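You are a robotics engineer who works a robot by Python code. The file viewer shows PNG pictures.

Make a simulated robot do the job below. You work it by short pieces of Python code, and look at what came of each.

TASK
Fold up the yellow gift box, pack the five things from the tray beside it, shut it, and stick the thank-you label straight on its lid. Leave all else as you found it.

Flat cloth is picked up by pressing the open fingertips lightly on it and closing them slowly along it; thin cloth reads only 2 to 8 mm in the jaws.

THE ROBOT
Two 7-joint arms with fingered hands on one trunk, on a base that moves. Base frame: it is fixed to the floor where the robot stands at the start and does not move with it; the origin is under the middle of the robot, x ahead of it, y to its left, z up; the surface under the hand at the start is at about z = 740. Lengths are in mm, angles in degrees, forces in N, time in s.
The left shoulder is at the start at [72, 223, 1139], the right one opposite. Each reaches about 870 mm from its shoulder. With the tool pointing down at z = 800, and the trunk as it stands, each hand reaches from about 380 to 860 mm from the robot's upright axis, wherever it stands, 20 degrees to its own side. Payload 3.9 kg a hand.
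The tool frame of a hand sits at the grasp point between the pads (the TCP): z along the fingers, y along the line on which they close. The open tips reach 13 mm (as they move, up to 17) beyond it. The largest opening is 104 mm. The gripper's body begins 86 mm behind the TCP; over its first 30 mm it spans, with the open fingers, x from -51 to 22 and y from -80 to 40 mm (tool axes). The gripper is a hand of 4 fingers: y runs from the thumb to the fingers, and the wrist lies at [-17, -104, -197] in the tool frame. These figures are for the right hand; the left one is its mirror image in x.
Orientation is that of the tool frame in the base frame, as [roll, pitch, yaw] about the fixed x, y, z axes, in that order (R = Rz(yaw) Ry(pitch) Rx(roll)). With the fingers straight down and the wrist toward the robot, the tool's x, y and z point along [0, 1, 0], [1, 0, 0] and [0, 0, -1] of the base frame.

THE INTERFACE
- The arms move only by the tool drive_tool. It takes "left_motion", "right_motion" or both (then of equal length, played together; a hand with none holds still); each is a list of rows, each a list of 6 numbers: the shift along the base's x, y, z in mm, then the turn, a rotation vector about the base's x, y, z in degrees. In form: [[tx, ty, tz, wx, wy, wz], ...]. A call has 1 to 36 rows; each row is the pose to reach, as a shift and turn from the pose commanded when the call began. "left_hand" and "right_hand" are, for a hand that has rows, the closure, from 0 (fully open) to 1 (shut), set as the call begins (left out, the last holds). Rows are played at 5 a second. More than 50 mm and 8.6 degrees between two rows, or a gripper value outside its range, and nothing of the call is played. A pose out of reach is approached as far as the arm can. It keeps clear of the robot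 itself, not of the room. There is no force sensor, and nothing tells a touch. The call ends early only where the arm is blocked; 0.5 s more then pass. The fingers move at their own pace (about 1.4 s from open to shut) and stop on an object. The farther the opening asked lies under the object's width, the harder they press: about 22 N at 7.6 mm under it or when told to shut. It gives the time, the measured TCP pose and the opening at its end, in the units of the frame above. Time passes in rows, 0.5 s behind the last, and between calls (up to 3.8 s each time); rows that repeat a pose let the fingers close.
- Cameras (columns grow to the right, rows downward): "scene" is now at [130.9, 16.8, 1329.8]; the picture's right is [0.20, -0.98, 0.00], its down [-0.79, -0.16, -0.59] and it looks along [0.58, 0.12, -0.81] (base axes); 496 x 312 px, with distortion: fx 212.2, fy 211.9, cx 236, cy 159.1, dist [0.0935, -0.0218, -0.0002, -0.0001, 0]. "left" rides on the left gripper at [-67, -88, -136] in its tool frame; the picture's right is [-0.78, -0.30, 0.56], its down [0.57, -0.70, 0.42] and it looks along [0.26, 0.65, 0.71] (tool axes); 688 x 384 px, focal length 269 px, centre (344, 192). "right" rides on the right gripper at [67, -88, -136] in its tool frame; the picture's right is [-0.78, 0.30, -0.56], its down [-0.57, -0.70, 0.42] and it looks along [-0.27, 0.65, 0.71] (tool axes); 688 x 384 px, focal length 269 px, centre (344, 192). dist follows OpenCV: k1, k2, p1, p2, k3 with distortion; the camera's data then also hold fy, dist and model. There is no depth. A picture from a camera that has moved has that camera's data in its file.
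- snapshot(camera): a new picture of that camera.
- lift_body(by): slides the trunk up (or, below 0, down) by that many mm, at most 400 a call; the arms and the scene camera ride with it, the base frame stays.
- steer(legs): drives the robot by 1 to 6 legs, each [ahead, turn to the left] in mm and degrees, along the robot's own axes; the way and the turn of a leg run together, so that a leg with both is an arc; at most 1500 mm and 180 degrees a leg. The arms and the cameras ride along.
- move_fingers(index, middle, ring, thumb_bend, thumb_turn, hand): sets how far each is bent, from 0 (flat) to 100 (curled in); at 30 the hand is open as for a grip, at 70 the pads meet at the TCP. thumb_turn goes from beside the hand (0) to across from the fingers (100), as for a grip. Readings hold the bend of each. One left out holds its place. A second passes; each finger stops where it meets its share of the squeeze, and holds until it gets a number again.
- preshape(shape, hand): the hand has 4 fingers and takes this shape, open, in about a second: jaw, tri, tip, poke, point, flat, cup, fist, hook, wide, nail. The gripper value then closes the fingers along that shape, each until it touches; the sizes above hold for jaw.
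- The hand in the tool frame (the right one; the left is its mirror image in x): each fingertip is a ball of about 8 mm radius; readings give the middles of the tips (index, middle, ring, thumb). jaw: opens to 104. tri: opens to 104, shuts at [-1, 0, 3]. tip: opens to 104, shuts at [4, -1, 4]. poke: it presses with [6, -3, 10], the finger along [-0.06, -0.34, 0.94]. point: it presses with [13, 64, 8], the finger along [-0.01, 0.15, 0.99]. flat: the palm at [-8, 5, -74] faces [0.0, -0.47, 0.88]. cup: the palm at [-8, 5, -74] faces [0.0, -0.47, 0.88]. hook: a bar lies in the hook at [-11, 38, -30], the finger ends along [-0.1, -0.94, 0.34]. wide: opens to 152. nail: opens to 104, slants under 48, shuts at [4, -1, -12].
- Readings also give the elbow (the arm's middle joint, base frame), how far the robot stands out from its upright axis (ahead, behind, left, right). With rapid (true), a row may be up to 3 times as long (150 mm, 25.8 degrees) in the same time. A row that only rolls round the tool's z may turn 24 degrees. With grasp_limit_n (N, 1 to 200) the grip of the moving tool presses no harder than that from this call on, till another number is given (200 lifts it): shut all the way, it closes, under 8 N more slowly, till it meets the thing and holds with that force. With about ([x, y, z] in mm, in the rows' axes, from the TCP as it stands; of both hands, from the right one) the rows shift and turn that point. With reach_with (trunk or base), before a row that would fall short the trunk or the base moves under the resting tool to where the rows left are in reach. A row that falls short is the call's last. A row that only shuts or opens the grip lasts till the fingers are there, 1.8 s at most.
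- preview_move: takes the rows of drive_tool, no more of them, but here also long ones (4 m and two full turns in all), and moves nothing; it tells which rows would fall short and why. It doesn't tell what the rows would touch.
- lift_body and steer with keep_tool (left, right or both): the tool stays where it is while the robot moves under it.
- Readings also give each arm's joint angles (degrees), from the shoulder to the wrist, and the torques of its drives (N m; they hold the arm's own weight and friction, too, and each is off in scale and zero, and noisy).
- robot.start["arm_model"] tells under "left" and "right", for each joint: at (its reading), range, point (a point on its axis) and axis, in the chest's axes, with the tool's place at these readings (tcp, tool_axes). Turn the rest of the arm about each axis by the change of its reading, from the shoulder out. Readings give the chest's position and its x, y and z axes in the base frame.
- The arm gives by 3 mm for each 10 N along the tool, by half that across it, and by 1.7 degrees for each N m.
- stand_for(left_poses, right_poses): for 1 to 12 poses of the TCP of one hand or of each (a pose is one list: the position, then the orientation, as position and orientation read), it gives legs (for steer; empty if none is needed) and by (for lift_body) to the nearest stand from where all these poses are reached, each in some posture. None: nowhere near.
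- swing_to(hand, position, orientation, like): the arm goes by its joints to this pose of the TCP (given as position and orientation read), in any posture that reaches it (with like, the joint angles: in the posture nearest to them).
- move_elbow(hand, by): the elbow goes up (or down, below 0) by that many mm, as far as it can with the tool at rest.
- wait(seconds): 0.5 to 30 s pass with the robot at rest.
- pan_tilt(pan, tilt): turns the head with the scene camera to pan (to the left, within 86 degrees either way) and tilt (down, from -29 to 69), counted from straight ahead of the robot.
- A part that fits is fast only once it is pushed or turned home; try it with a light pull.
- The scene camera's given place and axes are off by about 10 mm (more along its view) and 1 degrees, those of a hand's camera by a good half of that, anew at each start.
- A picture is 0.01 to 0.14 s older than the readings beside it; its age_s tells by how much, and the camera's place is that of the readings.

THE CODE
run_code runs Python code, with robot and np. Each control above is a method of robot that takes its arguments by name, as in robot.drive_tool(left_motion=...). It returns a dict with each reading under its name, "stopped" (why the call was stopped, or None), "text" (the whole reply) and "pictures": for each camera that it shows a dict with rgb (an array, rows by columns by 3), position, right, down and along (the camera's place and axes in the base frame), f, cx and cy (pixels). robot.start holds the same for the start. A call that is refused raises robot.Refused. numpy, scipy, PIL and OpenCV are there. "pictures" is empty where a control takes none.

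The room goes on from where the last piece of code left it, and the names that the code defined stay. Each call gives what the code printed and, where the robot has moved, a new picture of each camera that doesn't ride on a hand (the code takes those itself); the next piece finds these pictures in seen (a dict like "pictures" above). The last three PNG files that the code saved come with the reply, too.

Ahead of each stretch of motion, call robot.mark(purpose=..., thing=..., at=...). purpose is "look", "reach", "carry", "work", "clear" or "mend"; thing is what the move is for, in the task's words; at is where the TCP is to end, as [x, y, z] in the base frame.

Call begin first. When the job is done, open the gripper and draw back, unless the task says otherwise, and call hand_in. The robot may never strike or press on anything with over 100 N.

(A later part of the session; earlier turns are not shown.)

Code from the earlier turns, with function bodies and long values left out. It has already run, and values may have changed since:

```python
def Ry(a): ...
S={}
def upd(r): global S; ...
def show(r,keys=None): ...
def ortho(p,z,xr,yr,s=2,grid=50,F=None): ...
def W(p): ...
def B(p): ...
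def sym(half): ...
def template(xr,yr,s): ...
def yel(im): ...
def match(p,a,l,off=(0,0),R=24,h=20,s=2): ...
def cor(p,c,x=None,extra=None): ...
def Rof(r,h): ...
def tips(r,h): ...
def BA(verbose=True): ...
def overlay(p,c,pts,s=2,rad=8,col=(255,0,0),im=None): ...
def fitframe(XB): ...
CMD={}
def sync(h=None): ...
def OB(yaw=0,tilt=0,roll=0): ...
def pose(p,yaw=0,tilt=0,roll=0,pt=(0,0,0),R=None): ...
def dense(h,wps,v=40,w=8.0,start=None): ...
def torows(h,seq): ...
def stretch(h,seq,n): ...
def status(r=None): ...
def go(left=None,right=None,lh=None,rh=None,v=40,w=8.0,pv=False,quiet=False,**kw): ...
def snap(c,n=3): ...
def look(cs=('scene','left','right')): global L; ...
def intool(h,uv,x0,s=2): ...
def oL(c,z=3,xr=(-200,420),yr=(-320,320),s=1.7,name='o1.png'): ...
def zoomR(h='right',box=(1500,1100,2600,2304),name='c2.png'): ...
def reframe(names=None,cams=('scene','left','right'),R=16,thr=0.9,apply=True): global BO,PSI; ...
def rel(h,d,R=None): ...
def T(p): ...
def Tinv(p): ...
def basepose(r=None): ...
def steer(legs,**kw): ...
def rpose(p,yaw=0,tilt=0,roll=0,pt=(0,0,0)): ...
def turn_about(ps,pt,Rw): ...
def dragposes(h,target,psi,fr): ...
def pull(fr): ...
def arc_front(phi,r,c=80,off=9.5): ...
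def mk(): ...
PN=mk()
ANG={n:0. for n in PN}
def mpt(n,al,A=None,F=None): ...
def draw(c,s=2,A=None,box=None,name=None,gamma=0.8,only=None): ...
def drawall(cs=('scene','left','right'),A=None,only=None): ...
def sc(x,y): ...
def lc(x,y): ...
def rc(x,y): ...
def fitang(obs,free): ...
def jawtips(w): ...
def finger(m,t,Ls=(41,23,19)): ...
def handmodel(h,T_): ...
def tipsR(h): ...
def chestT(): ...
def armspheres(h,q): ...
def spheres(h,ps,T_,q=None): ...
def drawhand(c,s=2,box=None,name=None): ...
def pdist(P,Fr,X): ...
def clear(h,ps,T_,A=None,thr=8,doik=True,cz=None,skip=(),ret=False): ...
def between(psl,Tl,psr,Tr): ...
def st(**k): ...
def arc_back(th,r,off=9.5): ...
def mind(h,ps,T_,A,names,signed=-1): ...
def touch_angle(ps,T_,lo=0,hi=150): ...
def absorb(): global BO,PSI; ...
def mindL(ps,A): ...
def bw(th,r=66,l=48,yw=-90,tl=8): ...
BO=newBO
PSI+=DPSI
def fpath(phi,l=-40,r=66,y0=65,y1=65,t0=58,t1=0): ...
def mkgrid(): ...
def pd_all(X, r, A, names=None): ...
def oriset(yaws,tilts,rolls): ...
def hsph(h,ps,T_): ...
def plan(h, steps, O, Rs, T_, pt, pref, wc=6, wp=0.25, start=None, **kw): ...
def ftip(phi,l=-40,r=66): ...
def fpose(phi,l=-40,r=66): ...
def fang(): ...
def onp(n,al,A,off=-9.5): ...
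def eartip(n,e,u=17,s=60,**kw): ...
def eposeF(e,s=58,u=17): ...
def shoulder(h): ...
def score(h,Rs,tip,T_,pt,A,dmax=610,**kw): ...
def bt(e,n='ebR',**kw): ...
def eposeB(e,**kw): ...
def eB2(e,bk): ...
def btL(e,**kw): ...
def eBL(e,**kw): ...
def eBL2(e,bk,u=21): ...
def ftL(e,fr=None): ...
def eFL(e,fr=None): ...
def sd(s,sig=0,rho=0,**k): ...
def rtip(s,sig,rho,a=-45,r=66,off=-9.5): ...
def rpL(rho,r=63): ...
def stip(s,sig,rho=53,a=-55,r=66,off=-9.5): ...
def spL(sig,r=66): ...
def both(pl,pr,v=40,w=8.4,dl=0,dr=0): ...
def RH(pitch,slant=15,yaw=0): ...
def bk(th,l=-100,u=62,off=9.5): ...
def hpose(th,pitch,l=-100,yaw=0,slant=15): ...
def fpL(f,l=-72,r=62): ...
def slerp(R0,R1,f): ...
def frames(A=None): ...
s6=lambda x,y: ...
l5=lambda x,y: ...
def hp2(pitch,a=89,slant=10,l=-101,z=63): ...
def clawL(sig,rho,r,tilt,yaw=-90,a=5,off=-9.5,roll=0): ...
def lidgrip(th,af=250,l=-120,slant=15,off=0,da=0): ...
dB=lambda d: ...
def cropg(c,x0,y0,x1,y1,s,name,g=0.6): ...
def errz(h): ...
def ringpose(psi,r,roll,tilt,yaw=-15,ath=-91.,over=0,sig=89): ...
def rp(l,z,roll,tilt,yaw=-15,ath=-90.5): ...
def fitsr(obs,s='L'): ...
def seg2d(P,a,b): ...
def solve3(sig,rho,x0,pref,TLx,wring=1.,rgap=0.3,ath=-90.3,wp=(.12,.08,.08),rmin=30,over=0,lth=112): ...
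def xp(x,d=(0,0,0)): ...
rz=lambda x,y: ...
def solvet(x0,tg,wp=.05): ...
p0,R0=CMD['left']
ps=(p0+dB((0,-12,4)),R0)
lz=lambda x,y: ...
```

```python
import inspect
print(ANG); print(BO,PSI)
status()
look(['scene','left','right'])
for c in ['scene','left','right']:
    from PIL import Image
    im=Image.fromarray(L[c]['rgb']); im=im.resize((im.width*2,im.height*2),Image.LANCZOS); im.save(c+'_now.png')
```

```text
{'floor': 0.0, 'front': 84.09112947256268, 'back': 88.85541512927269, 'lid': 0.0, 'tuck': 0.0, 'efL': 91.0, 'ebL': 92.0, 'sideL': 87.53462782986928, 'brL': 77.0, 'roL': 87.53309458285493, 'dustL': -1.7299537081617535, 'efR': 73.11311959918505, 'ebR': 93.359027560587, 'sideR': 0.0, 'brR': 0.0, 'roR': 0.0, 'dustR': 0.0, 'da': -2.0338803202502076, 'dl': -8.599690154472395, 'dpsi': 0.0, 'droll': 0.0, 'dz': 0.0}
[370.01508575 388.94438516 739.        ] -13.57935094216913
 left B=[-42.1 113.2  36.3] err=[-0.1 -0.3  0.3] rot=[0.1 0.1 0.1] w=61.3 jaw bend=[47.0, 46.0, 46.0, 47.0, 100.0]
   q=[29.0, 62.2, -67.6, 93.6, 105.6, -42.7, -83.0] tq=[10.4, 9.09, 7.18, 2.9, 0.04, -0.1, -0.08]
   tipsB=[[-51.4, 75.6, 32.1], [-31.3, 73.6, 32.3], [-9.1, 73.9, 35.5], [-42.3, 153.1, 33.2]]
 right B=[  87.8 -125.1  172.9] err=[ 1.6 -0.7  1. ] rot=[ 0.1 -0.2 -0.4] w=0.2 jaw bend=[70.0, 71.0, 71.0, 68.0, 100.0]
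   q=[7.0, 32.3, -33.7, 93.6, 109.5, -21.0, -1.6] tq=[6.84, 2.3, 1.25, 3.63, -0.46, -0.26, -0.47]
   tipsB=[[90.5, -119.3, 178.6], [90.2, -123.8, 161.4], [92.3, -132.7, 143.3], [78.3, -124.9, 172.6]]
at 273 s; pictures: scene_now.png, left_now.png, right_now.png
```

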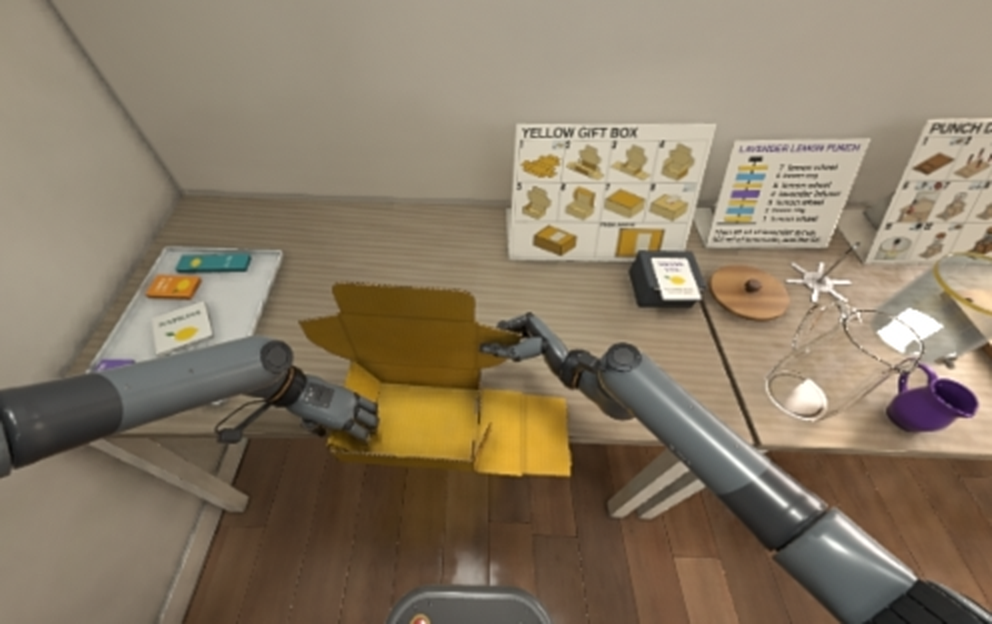

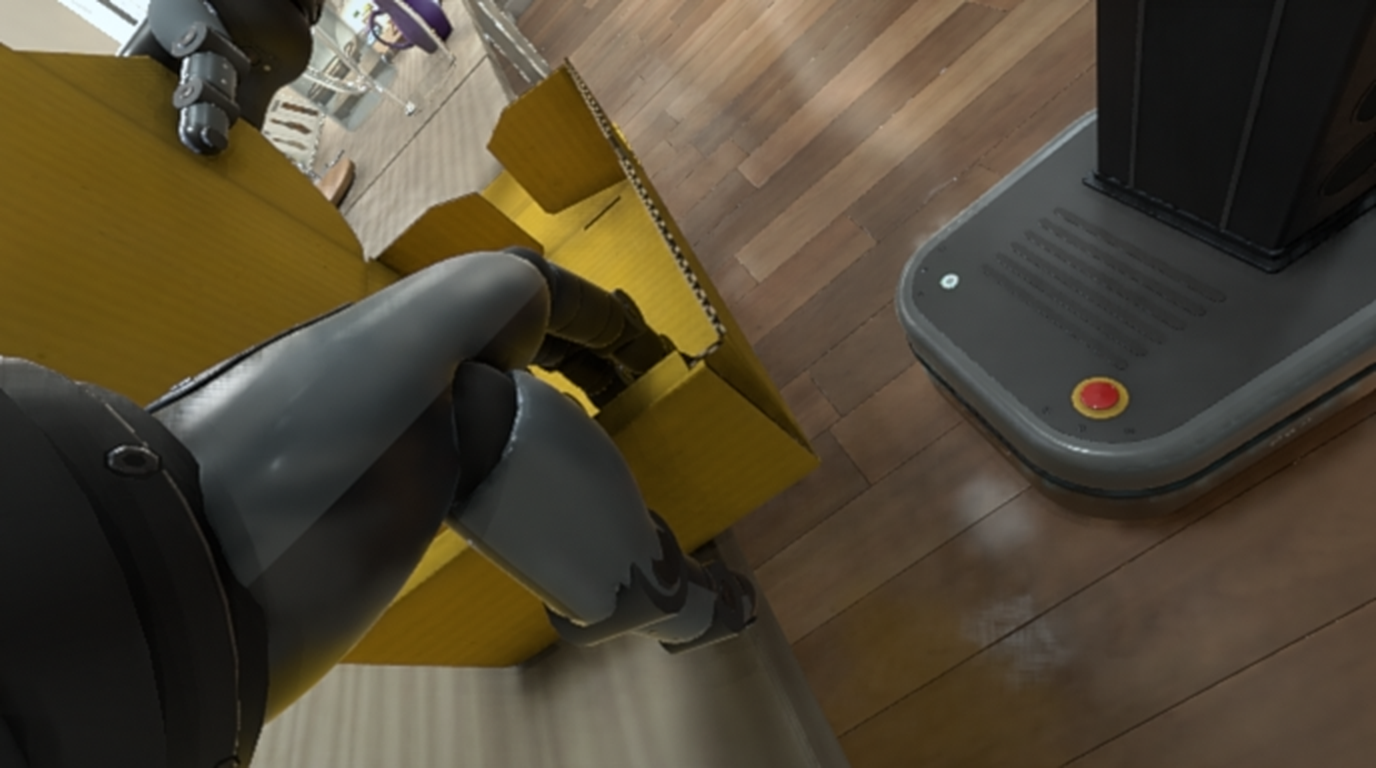

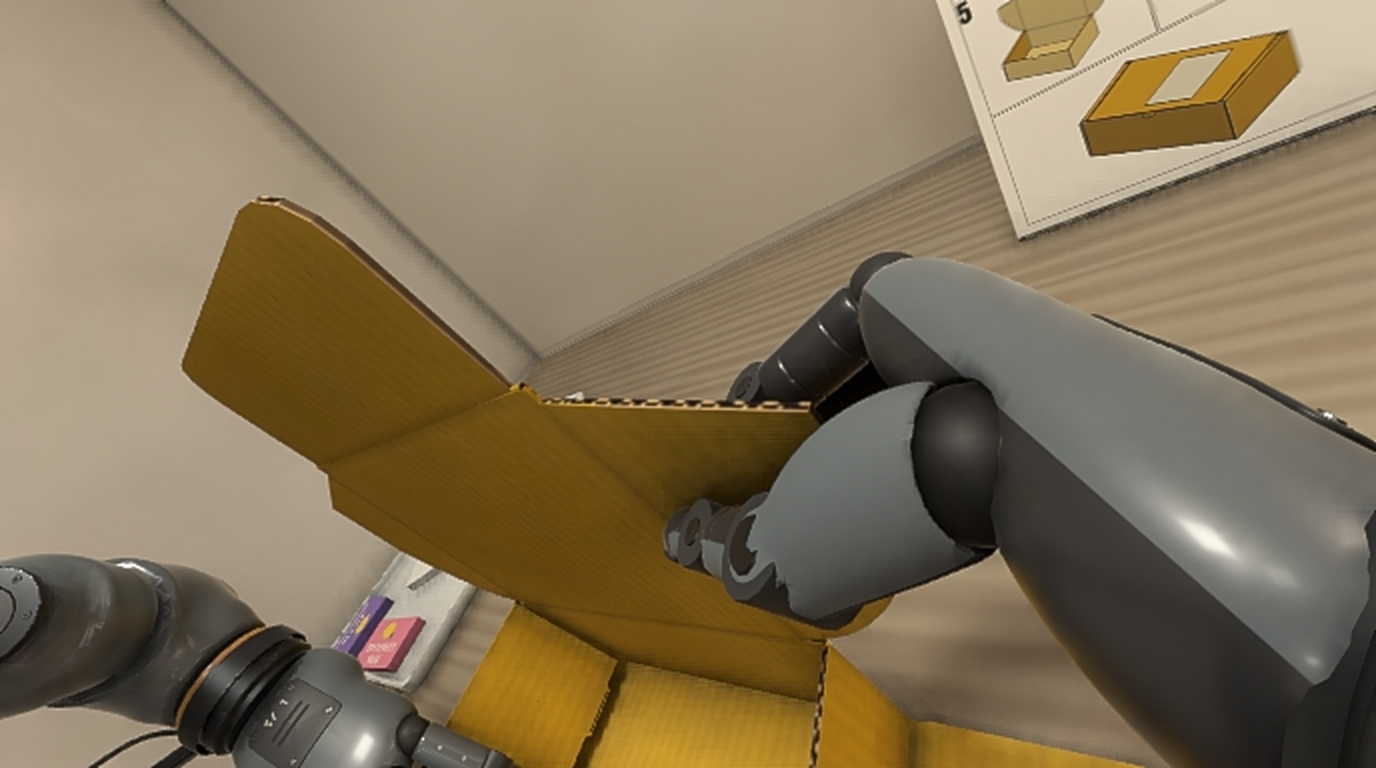

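```python
print(PN)
ANG.update(da=-1,dl=-4.5,dpsi=1.7)
drawall()
```

```text
{'floor': {'par': None, 'poly': array([[ -79.632, -120.96 ,    0.   ],
       [ -79.632,  120.96 ,    0.   ],
       [  79.632,  120.96 ,    0.   ],
       [  79.632, -120.96 ,    0.   ]]), 'hp': array([79.632,  0.   ,  0.   ]), 'hd': array([-1.,  0.,  0.])}, 'front': {'par': 'floor', 'poly': array([[ -79.632, -118.944,    0.   ],
       [ -79.632,  118.944,    0.   ],
       [-159.264,  118.944,    0.   ],
       [-159.264,   10.08 ,    0.   ],
       [-149.184,    0.   ,    0.   ],
       [-159.264,  -10.08 ,    0.   ],
       [-159.264, -118.944,    0.   ]]), 'hp': array([-79.632,   0.   ,   0.   ]), 'hd': array([-1.,  0.,  0.])}, 'back': {'par': 'floor', 'poly': array([[  79.632, -118.944,    0.   ],
       [  79.632,  118.944,    0.   ],
       [ 159.264,  118.944,    0.   ],
       [ 159.264, -118.944,    0.   ]]), 'hp': array([79.632,  0.   ,  0.   ]), 'hd': array([1., 0., 0.])}, 'lid': {'par': 'back', 'poly': array([[ 159.264, -109.368,    0.   ],
       [ 159.264,  109.368,    0.   ],
       [ 314.496,  109.368,    0.   ],
       [ 314.496, -109.368,    0.   ]]), 'hp': array([159.264,   0.   ,   0.   ]), 'hd': array([1., 0., 0.])}, 'tuck': {'par': 'lid', 'poly': array([[ 314.496     ,  104.832     ,    0.        ],
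       [ 369.936     ,  104.832     ,    0.        ],
       [ 377.48806892,  103.36402651,    0.        ],
       [ 384.19127271,   98.92727271,    0.        ],
       [ 388.62802651,   92.22406892,    0.        ],
       [ 390.096     ,   84.672     ,    0.        ],
       [ 390.096     ,  -84.672     ,    0.        ],
       [ 388.62802651,  -92.22406892,    0.        ],
       [ 384.19127271,  -98.92727271,    0.        ],
       [ 377.48806892, -103.36402651,    0.        ],
       [ 369.936     , -104.832     ,    0.        ],
       [ 314.496     , -104.832     ,    0.        ]]), 'hp': array([314.496,   0.   ,   0.   ]), 'hd': array([1., 0., 0.])}, 'efL': {'par': 'front', 'poly': array([[ -81.648,  118.944,    0.   ],
       [ -81.648,  189.504,    0.   ],
       [ -84.672,  192.528,    0.   ],
       [-142.128,  192.528,    0.   ],
       [-154.224,  169.344,    0.   ],
       [-157.248,  118.944,    0.   ]]), 'hp': array([  0.   , 118.944,   0.   ]), 'hd': array([0., 1., 0.])}, 'ebL': {'par': 'back', 'poly': array([[ 81.648, 118.944,   0.   ],
       [ 81.648, 189.504,   0.   ],
       [ 84.672, 192.528,   0.   ],
       [142.128, 192.528,   0.   ],
       [154.224, 169.344,   0.   ],
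       [157.248, 118.944,   0.   ]]), 'hp': array([  0.   , 118.944,   0.   ]), 'hd': array([0., 1., 0.])}, 'sideL': {'par': 'floor', 'poly': array([[-79.632, 120.96 ,   0.   ],
       [-79.632, 202.608,   0.   ],
       [ 79.632, 202.608,   0.   ],
       [ 79.632, 120.96 ,   0.   ]]), 'hp': array([  0.  , 120.96,   0.  ]), 'hd': array([0., 1., 0.])}, 'brL': {'par': 'sideL', 'poly': array([[-76.104, 202.608,   0.   ],
       [-76.104, 209.664,   0.   ],
       [ 76.104, 209.664,   0.   ],
       [ 76.104, 202.608,   0.   ]]), 'hp': array([  0.   , 202.608,   0.   ]), 'hd': array([0., 1., 0.])}, 'roL': {'par': 'brL', 'poly': array([[-76.104, 209.664,   0.   ],
       [-73.584, 288.288,   0.   ],
       [-55.44 , 288.288,   0.   ],
       [-53.424, 291.312,   0.   ],
       [-28.224, 291.312,   0.   ],
       [-26.208, 288.288,   0.   ],
       [ 26.208, 288.288,   0.   ],
       [ 28.224, 291.312,   0.   ],
       [ 53.424, 291.312,   0.   ],
       [ 55.44 , 288.288,   0.   ],
       [ 73.584, 288.288,   0.   ],
       [ 76.104, 209.664,   0.   ]]), 'hp': array([  0.   , 209.664,   0.   ]), 'hd': array([0., 1., 0.])}, 'dustL': {'par': 'lid', 'poly': array([[161.28 , 109.368,   0.   ],
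       [165.312, 122.976,   0.   ],
       [175.392, 138.096,   0.   ],
       [189.504, 153.216,   0.   ],
       [206.64 , 167.328,   0.   ],
       [227.808, 180.432,   0.   ],
       [283.248, 180.432,   0.   ],
       [307.44 , 109.368,   0.   ]]), 'hp': array([  0.   , 109.368,   0.   ]), 'hd': array([0., 1., 0.])}, 'efR': {'par': 'front', 'poly': array([[ -81.648, -118.944,    0.   ],
       [ -81.648, -189.504,    0.   ],
       [ -84.672, -192.528,    0.   ],
       [-142.128, -192.528,    0.   ],
       [-154.224, -169.344,    0.   ],
       [-157.248, -118.944,    0.   ]]), 'hp': array([   0.   , -118.944,    0.   ]), 'hd': array([ 0., -1.,  0.])}, 'ebR': {'par': 'back', 'poly': array([[  81.648, -118.944,    0.   ],
       [  81.648, -189.504,    0.   ],
       [  84.672, -192.528,    0.   ],
       [ 142.128, -192.528,    0.   ],
       [ 154.224, -169.344,    0.   ],
       [ 157.248, -118.944,    0.   ]]), 'hp': array([   0.   , -118.944,    0.   ]), 'hd': array([ 0., -1.,  0.])}, 'sideR': {'par': 'floor', 'poly': array([[ -79.632, -120.96 ,    0.   ],
       [ -79.632, -202.608,    0.   ],
       [  79.632, -202.608,    0.   ],
       [  79.632, -120.96 ,    0.   ]]), 'hp': array([   0.  , -120.96,    0.  ]), 'hd': array([ 0., -1.,  0.])}, 'brR': {'par': 'sideR', 'poly': array([[ -76.104, -202.608,    0.   ],
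       [ -76.104, -209.664,    0.   ],
       [  76.104, -209.664,    0.   ],
       [  76.104, -202.608,    0.   ]]), 'hp': array([   0.   , -202.608,    0.   ]), 'hd': array([ 0., -1.,  0.])}, 'roR': {'par': 'brR', 'poly': array([[ -76.104, -209.664,    0.   ],
       [ -73.584, -288.288,    0.   ],
       [ -55.44 , -288.288,    0.   ],
       [ -53.424, -291.312,    0.   ],
       [ -28.224, -291.312,    0.   ],
       [ -26.208, -288.288,    0.   ],
       [  26.208, -288.288,    0.   ],
       [  28.224, -291.312,    0.   ],
       [  53.424, -291.312,    0.   ],
       [  55.44 , -288.288,    0.   ],
       [  73.584, -288.288,    0.   ],
       [  76.104, -209.664,    0.   ]]), 'hp': array([   0.   , -209.664,    0.   ]), 'hd': array([ 0., -1.,  0.])}, 'dustR': {'par': 'lid', 'poly': array([[ 161.28 , -109.368,    0.   ],
       [ 165.312, -122.976,    0.   ],
       [ 175.392, -138.096,    0.   ],
       [ 189.504, -153.216,    0.   ],
       [ 206.64 , -167.328,    0.   ],
       [ 227.808, -180.432,    0.   ],
       [ 283.248, -180.432,    0.   ],
       [ 307.44 , -109.368,    0.   ]]), 'hp': array([   0.   , -109.368,    0.   ]), 'hd': array([ 0., -1.,  0.])}}
at 273 s; pictures: scene.png, left.png, right.png
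```

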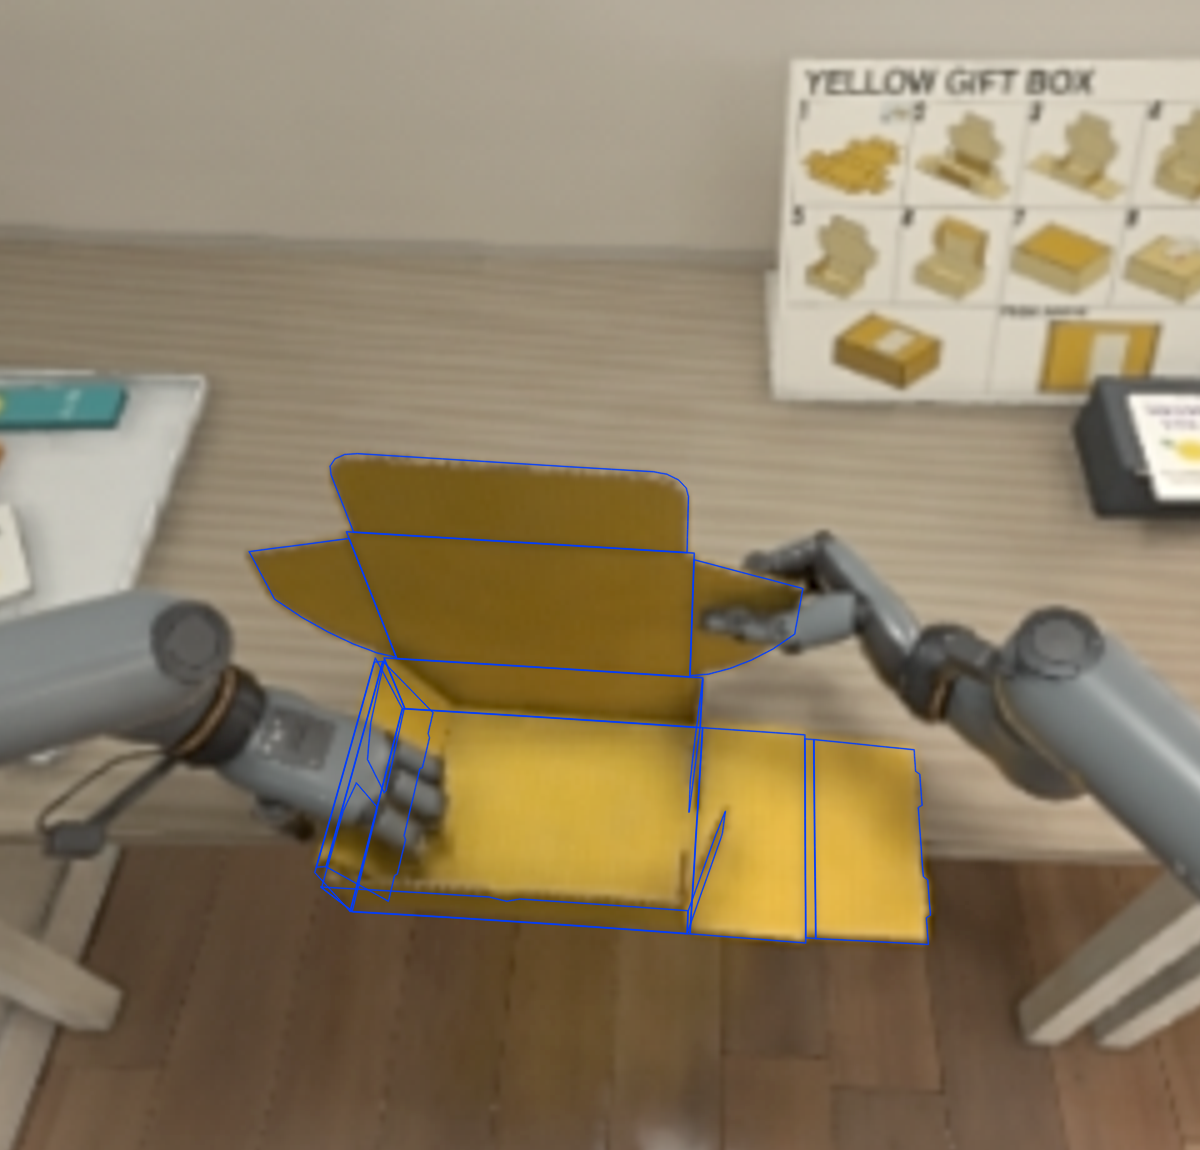

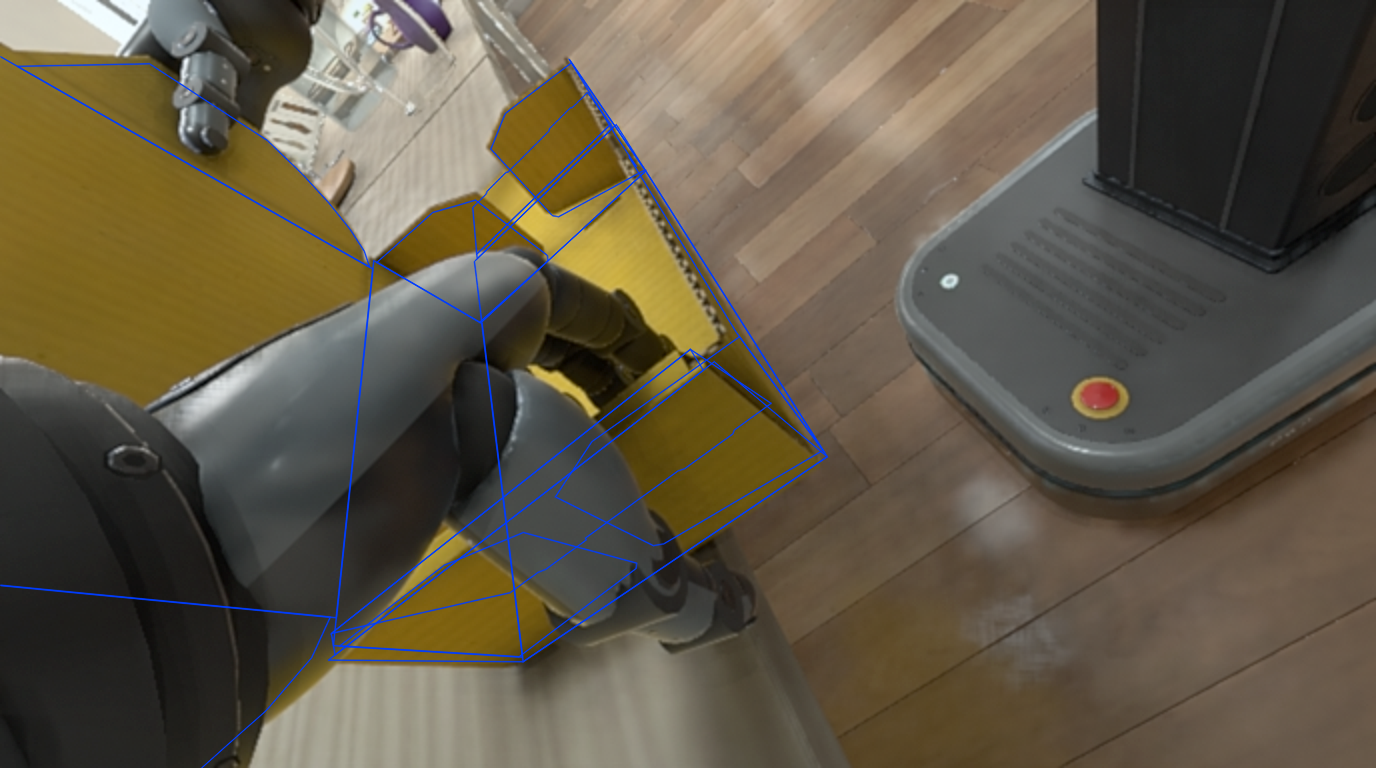

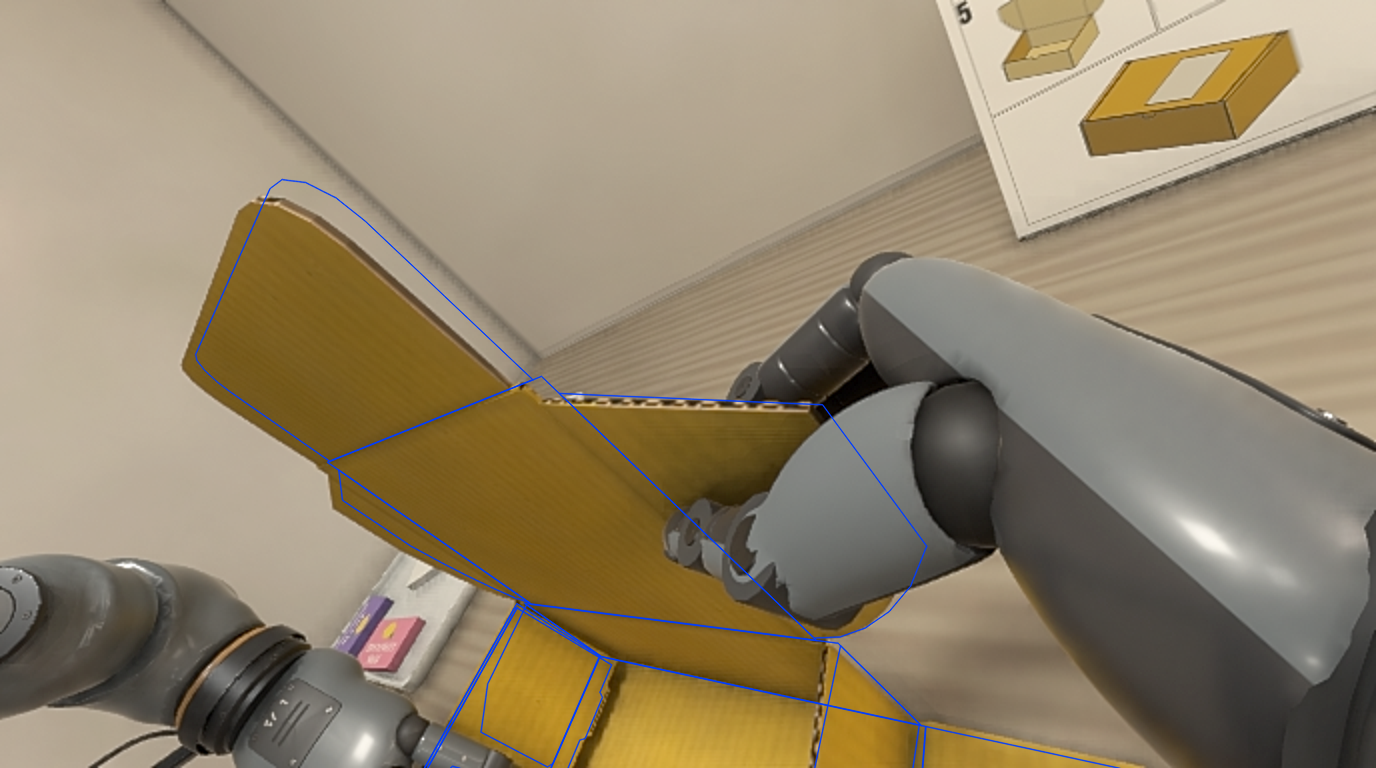

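```python
absorb()
print(B(CMD['left'][0]))
tgt=pose((-38,131,36),-90,0)
robot.mark(purpose='work',thing='left roll-over of the gift box',at=[float(x) for x in tgt[0]])
rows=dense('left',[tgt],14,8); rows=rows+[rows[-1]]*10
r=go(left=rows,lh=1.0,v=50,w=8.55)
look(); drawall()
cropg('left',250,100,450,300,4.5,'lz.png',0.6)
```

```text
box T [303.3 437.6 739. ] -2.9
[-37.48133746 119.1643795   36.        ]
t 276.0 rows 11 chest z 1329.5
 left B=[-38.1 131.3  36.1] err=[-0.1  0.3  0.1] rot=[ 0.   0.1 -0.1] w=26.7 jaw bend=[60.0, 59.0, 55.0, 82.0, 100.0]
   q=[28.1, 63.3, -66.6, 93.2, 106.8, -42.6, -83.8] tq=[10.58, 9.62, 7.73, 3.46, 0.31, -0.02, -0.08]
   tipsB=[[-47.7, 108.9, 32.3], [-27.3, 107.4, 34.3], [-6.5, 102.4, 36.2], [-39.5, 132.8, 38.2]]
 right B=[  85.1 -122.8  174.6] err=[ 1.5 -0.3  2.7] rot=[ 0.1 -0.2 -0.4] w=0.2 jaw bend=[70.0, 71.0, 71.0, 68.0, 100.0]
   q=[7.0, 32.2, -33.6, 93.6, 109.5, -21.0, -1.7] tq=[6.87, 2.37, 1.57, 3.53, -0.44, -0.2, -0.48]
   tipsB=[[87.9, -117.1, 180.3], [87.6, -121.5, 163.1], [89.4, -130.5, 145.0], [75.6, -122.3, 174.3]]
at 276 s; pictures: scene, left.png, right.png, lz.png
```

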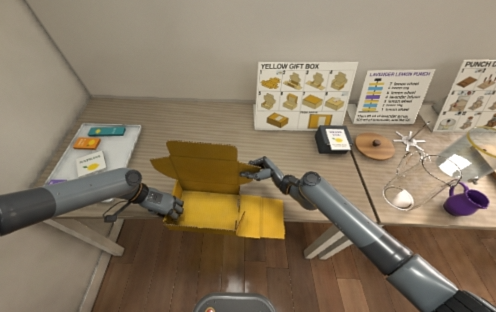

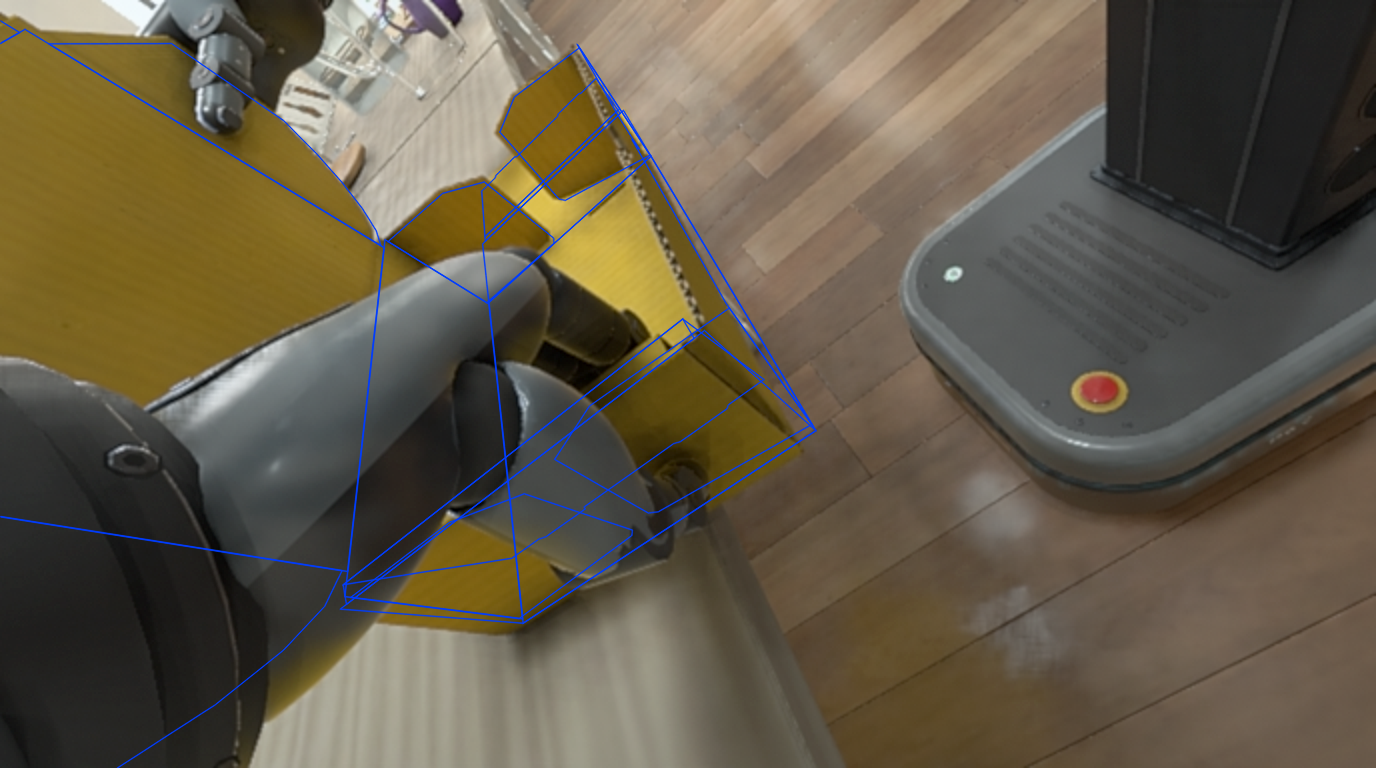

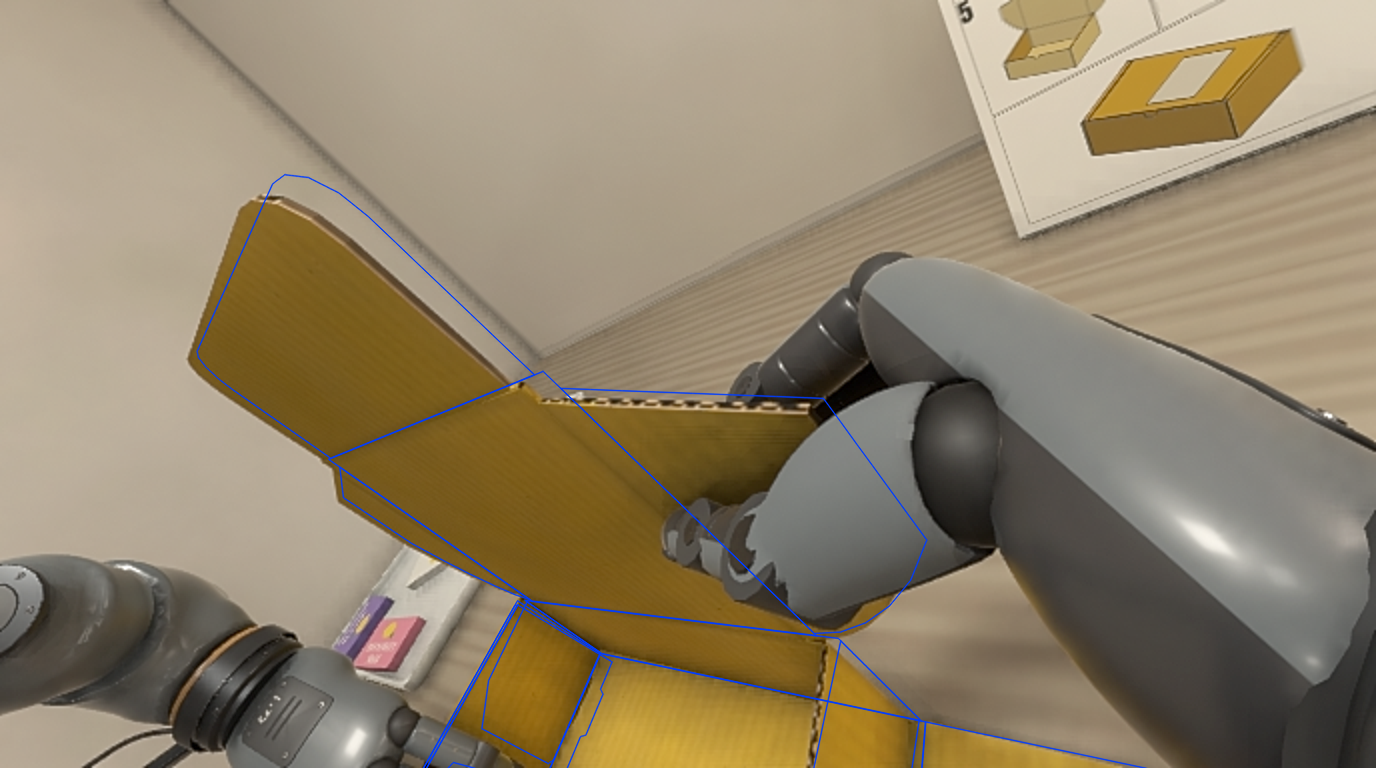

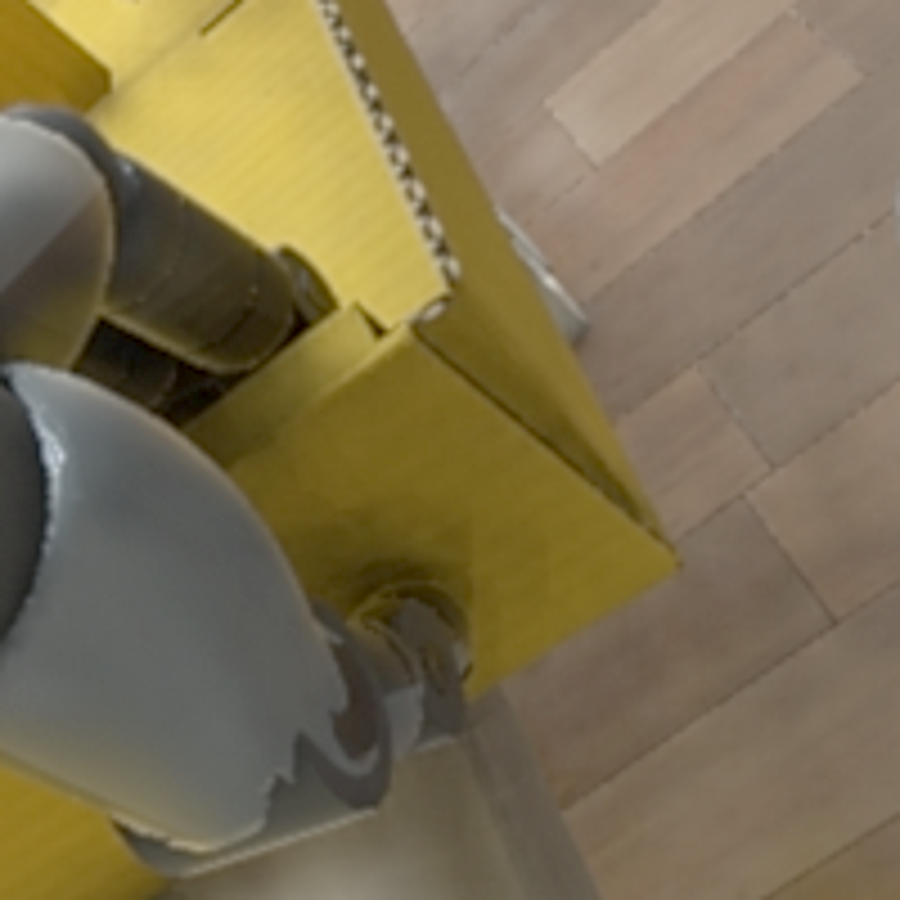

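```python
tgt=pose((-38,131,24),-90,0)
robot.mark(purpose='work',thing='left roll-over tabs into the floor slots',at=[float(x) for x in tgt[0]])
rows=dense('left',[tgt],15,8); rows=rows+[rows[-1]]*2
r=go(left=rows,v=50,w=8.55)
look(); drawall(('right',))
cropg('left',250,100,450,300,4.5,'lz.png',0.6)
cropg('right',200,280,360,384,7.5,'rz.png',0.6)
```

```text
t 277.1 rows 3 chest z 1328.5
 left B=[-38.1 131.1  34.2] err=[-0.1  0.1 10.2] rot=[-0.4 -0.1 -0.3] w=19.9 jaw bend=[63.0, 62.0, 61.0, 78.0, 100.0]
   q=[27.7, 62.3, -66.0, 91.7, 107.5, -43.1, -85.3] tq=[6.02, 6.6, 3.94, 1.19, -0.46, 0.57, -0.34]
   tipsB=[[-46.4, 113.4, 31.8], [-27.5, 112.0, 30.7], [-6.2, 111.3, 35.5], [-38.6, 133.1, 35.2]]
 right B=[  83.6 -122.   174. ] err=[-0.   0.5  2.1] rot=[ 0.  -0.4 -0.4] w=0.2 jaw bend=[70.0, 71.0, 71.0, 68.0, 100.0]
   q=[6.9, 32.1, -33.6, 93.4, 109.5, -21.1, -1.9] tq=[7.73, 2.94, 1.58, 4.15, -0.39, -0.06, -0.36]
   tipsB=[[86.4, -116.3, 179.7], [86.1, -120.7, 162.5], [87.9, -129.7, 144.4], [74.1, -121.5, 173.7]]
at 277 s; pictures: scene, right.png, lz.png, rz.png
```

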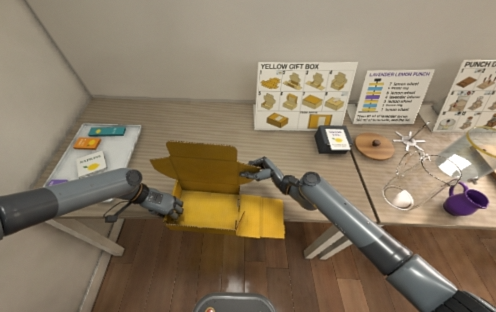

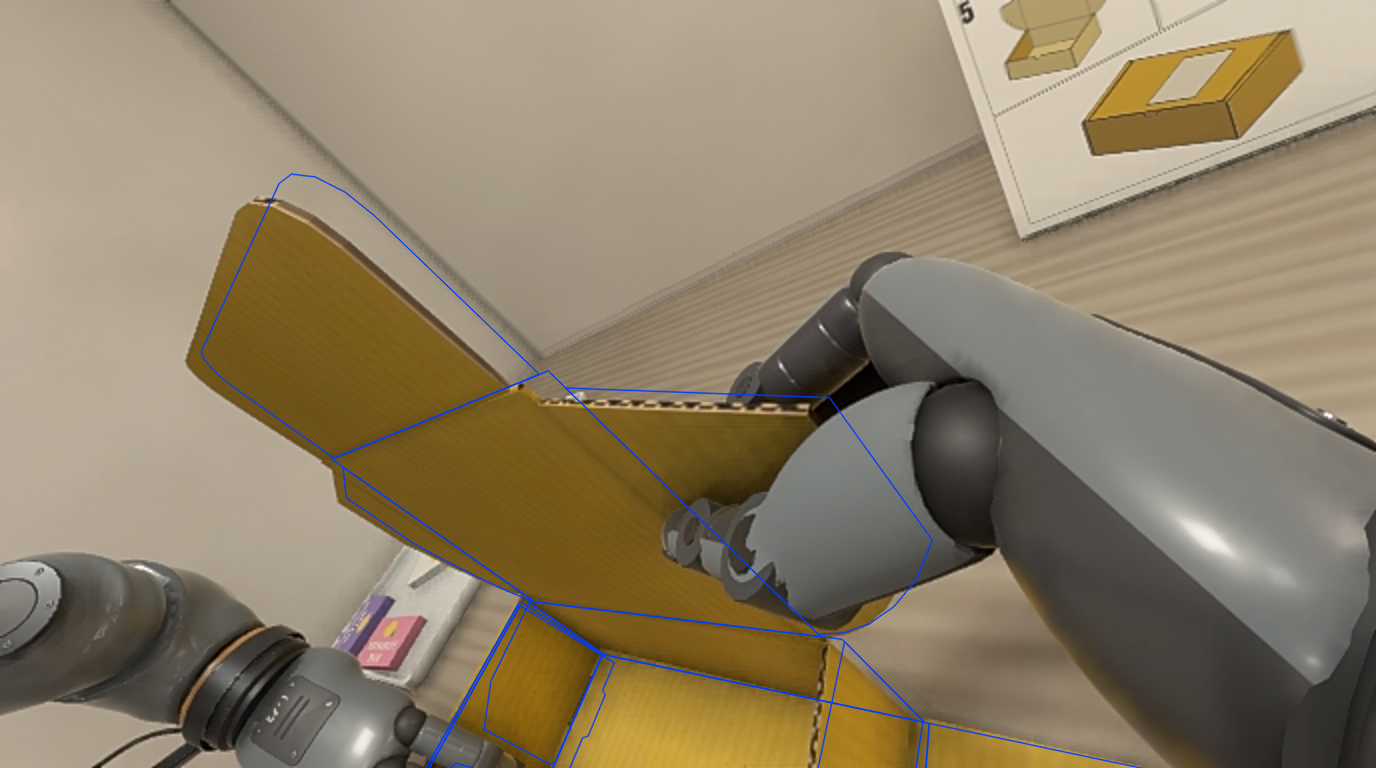

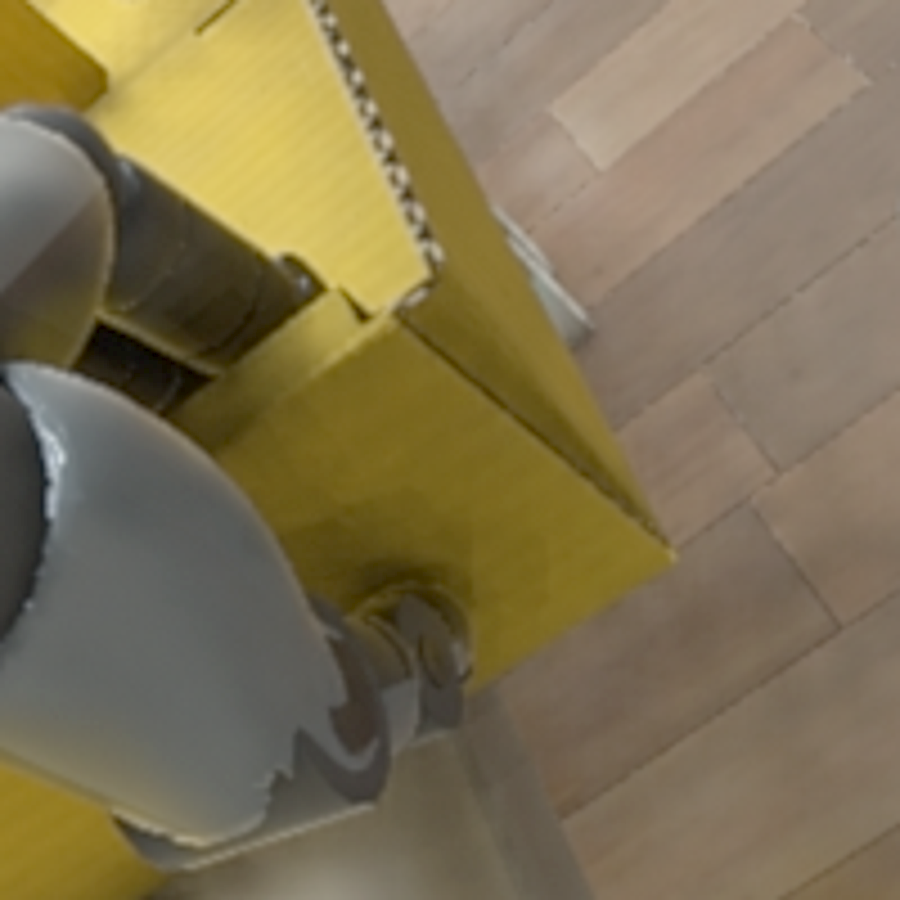

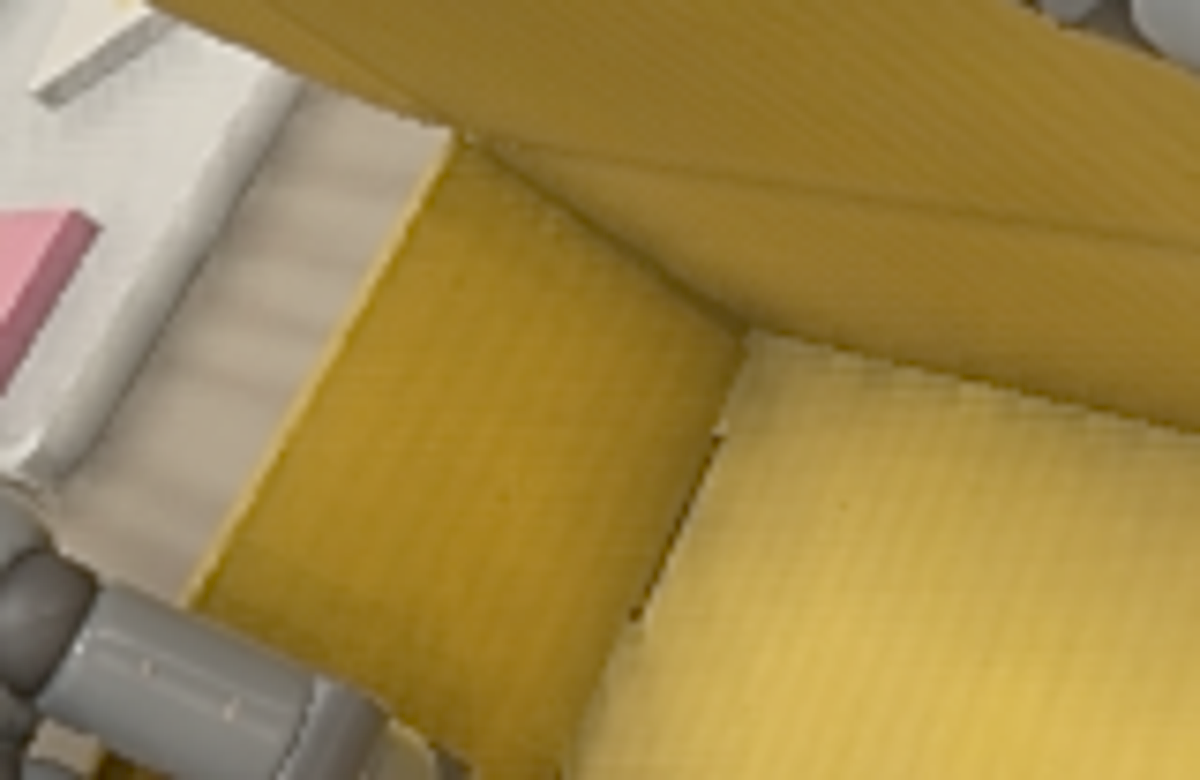

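```python
robot.mark(purpose='work',thing='check that the left roll-over holds',at=[float(x) for x in CMD['left'][0]])
r=robot.move_fingers(index=52,middle=52,ring=52,hand='left'); upd(r); status()
look(); drawall(('right',))
cropg('left',250,100,450,300,4.5,'lz.png',0.6)
cropg('right',200,280,360,384,7.5,'rz.png',0.6)
```

```text
left B=[-38.  131.5  26.3] err=[0.  0.5 2.3] rot=[ 0.1  0.1 -0.1] w=20.5 fingers bend=[52.0, 53.0, 52.0, 80.0, 100.0]
   q=[27.6, 61.6, -66.5, 90.9, 106.9, -42.7, -85.2] tq=[11.44, 8.7, 7.37, 3.57, 0.28, 0.07, -0.05]
   tipsB=[[-48.7, 100.2, 22.1], [-26.9, 100.5, 23.0], [-5.5, 99.0, 27.2], [-39.4, 133.7, 27.3]]
 right B=[  85.8 -122.4  172.8] err=[2.2 0.1 0.9] rot=[ 0.  -0.3 -0.5] w=0.2 jaw bend=[70.0, 71.0, 71.0, 68.0, 100.0]
   q=[7.0, 32.3, -33.7, 93.6, 109.5, -21.0, -1.6] tq=[6.91, 2.16, 1.99, 3.56, -0.39, -0.23, -0.47]
   tipsB=[[88.7, -116.7, 178.5], [88.3, -121.1, 161.3], [90.1, -130.1, 143.2], [76.4, -121.8, 172.5]]
at 278 s; pictures: scene, right.png, lz.png, rz.png
```

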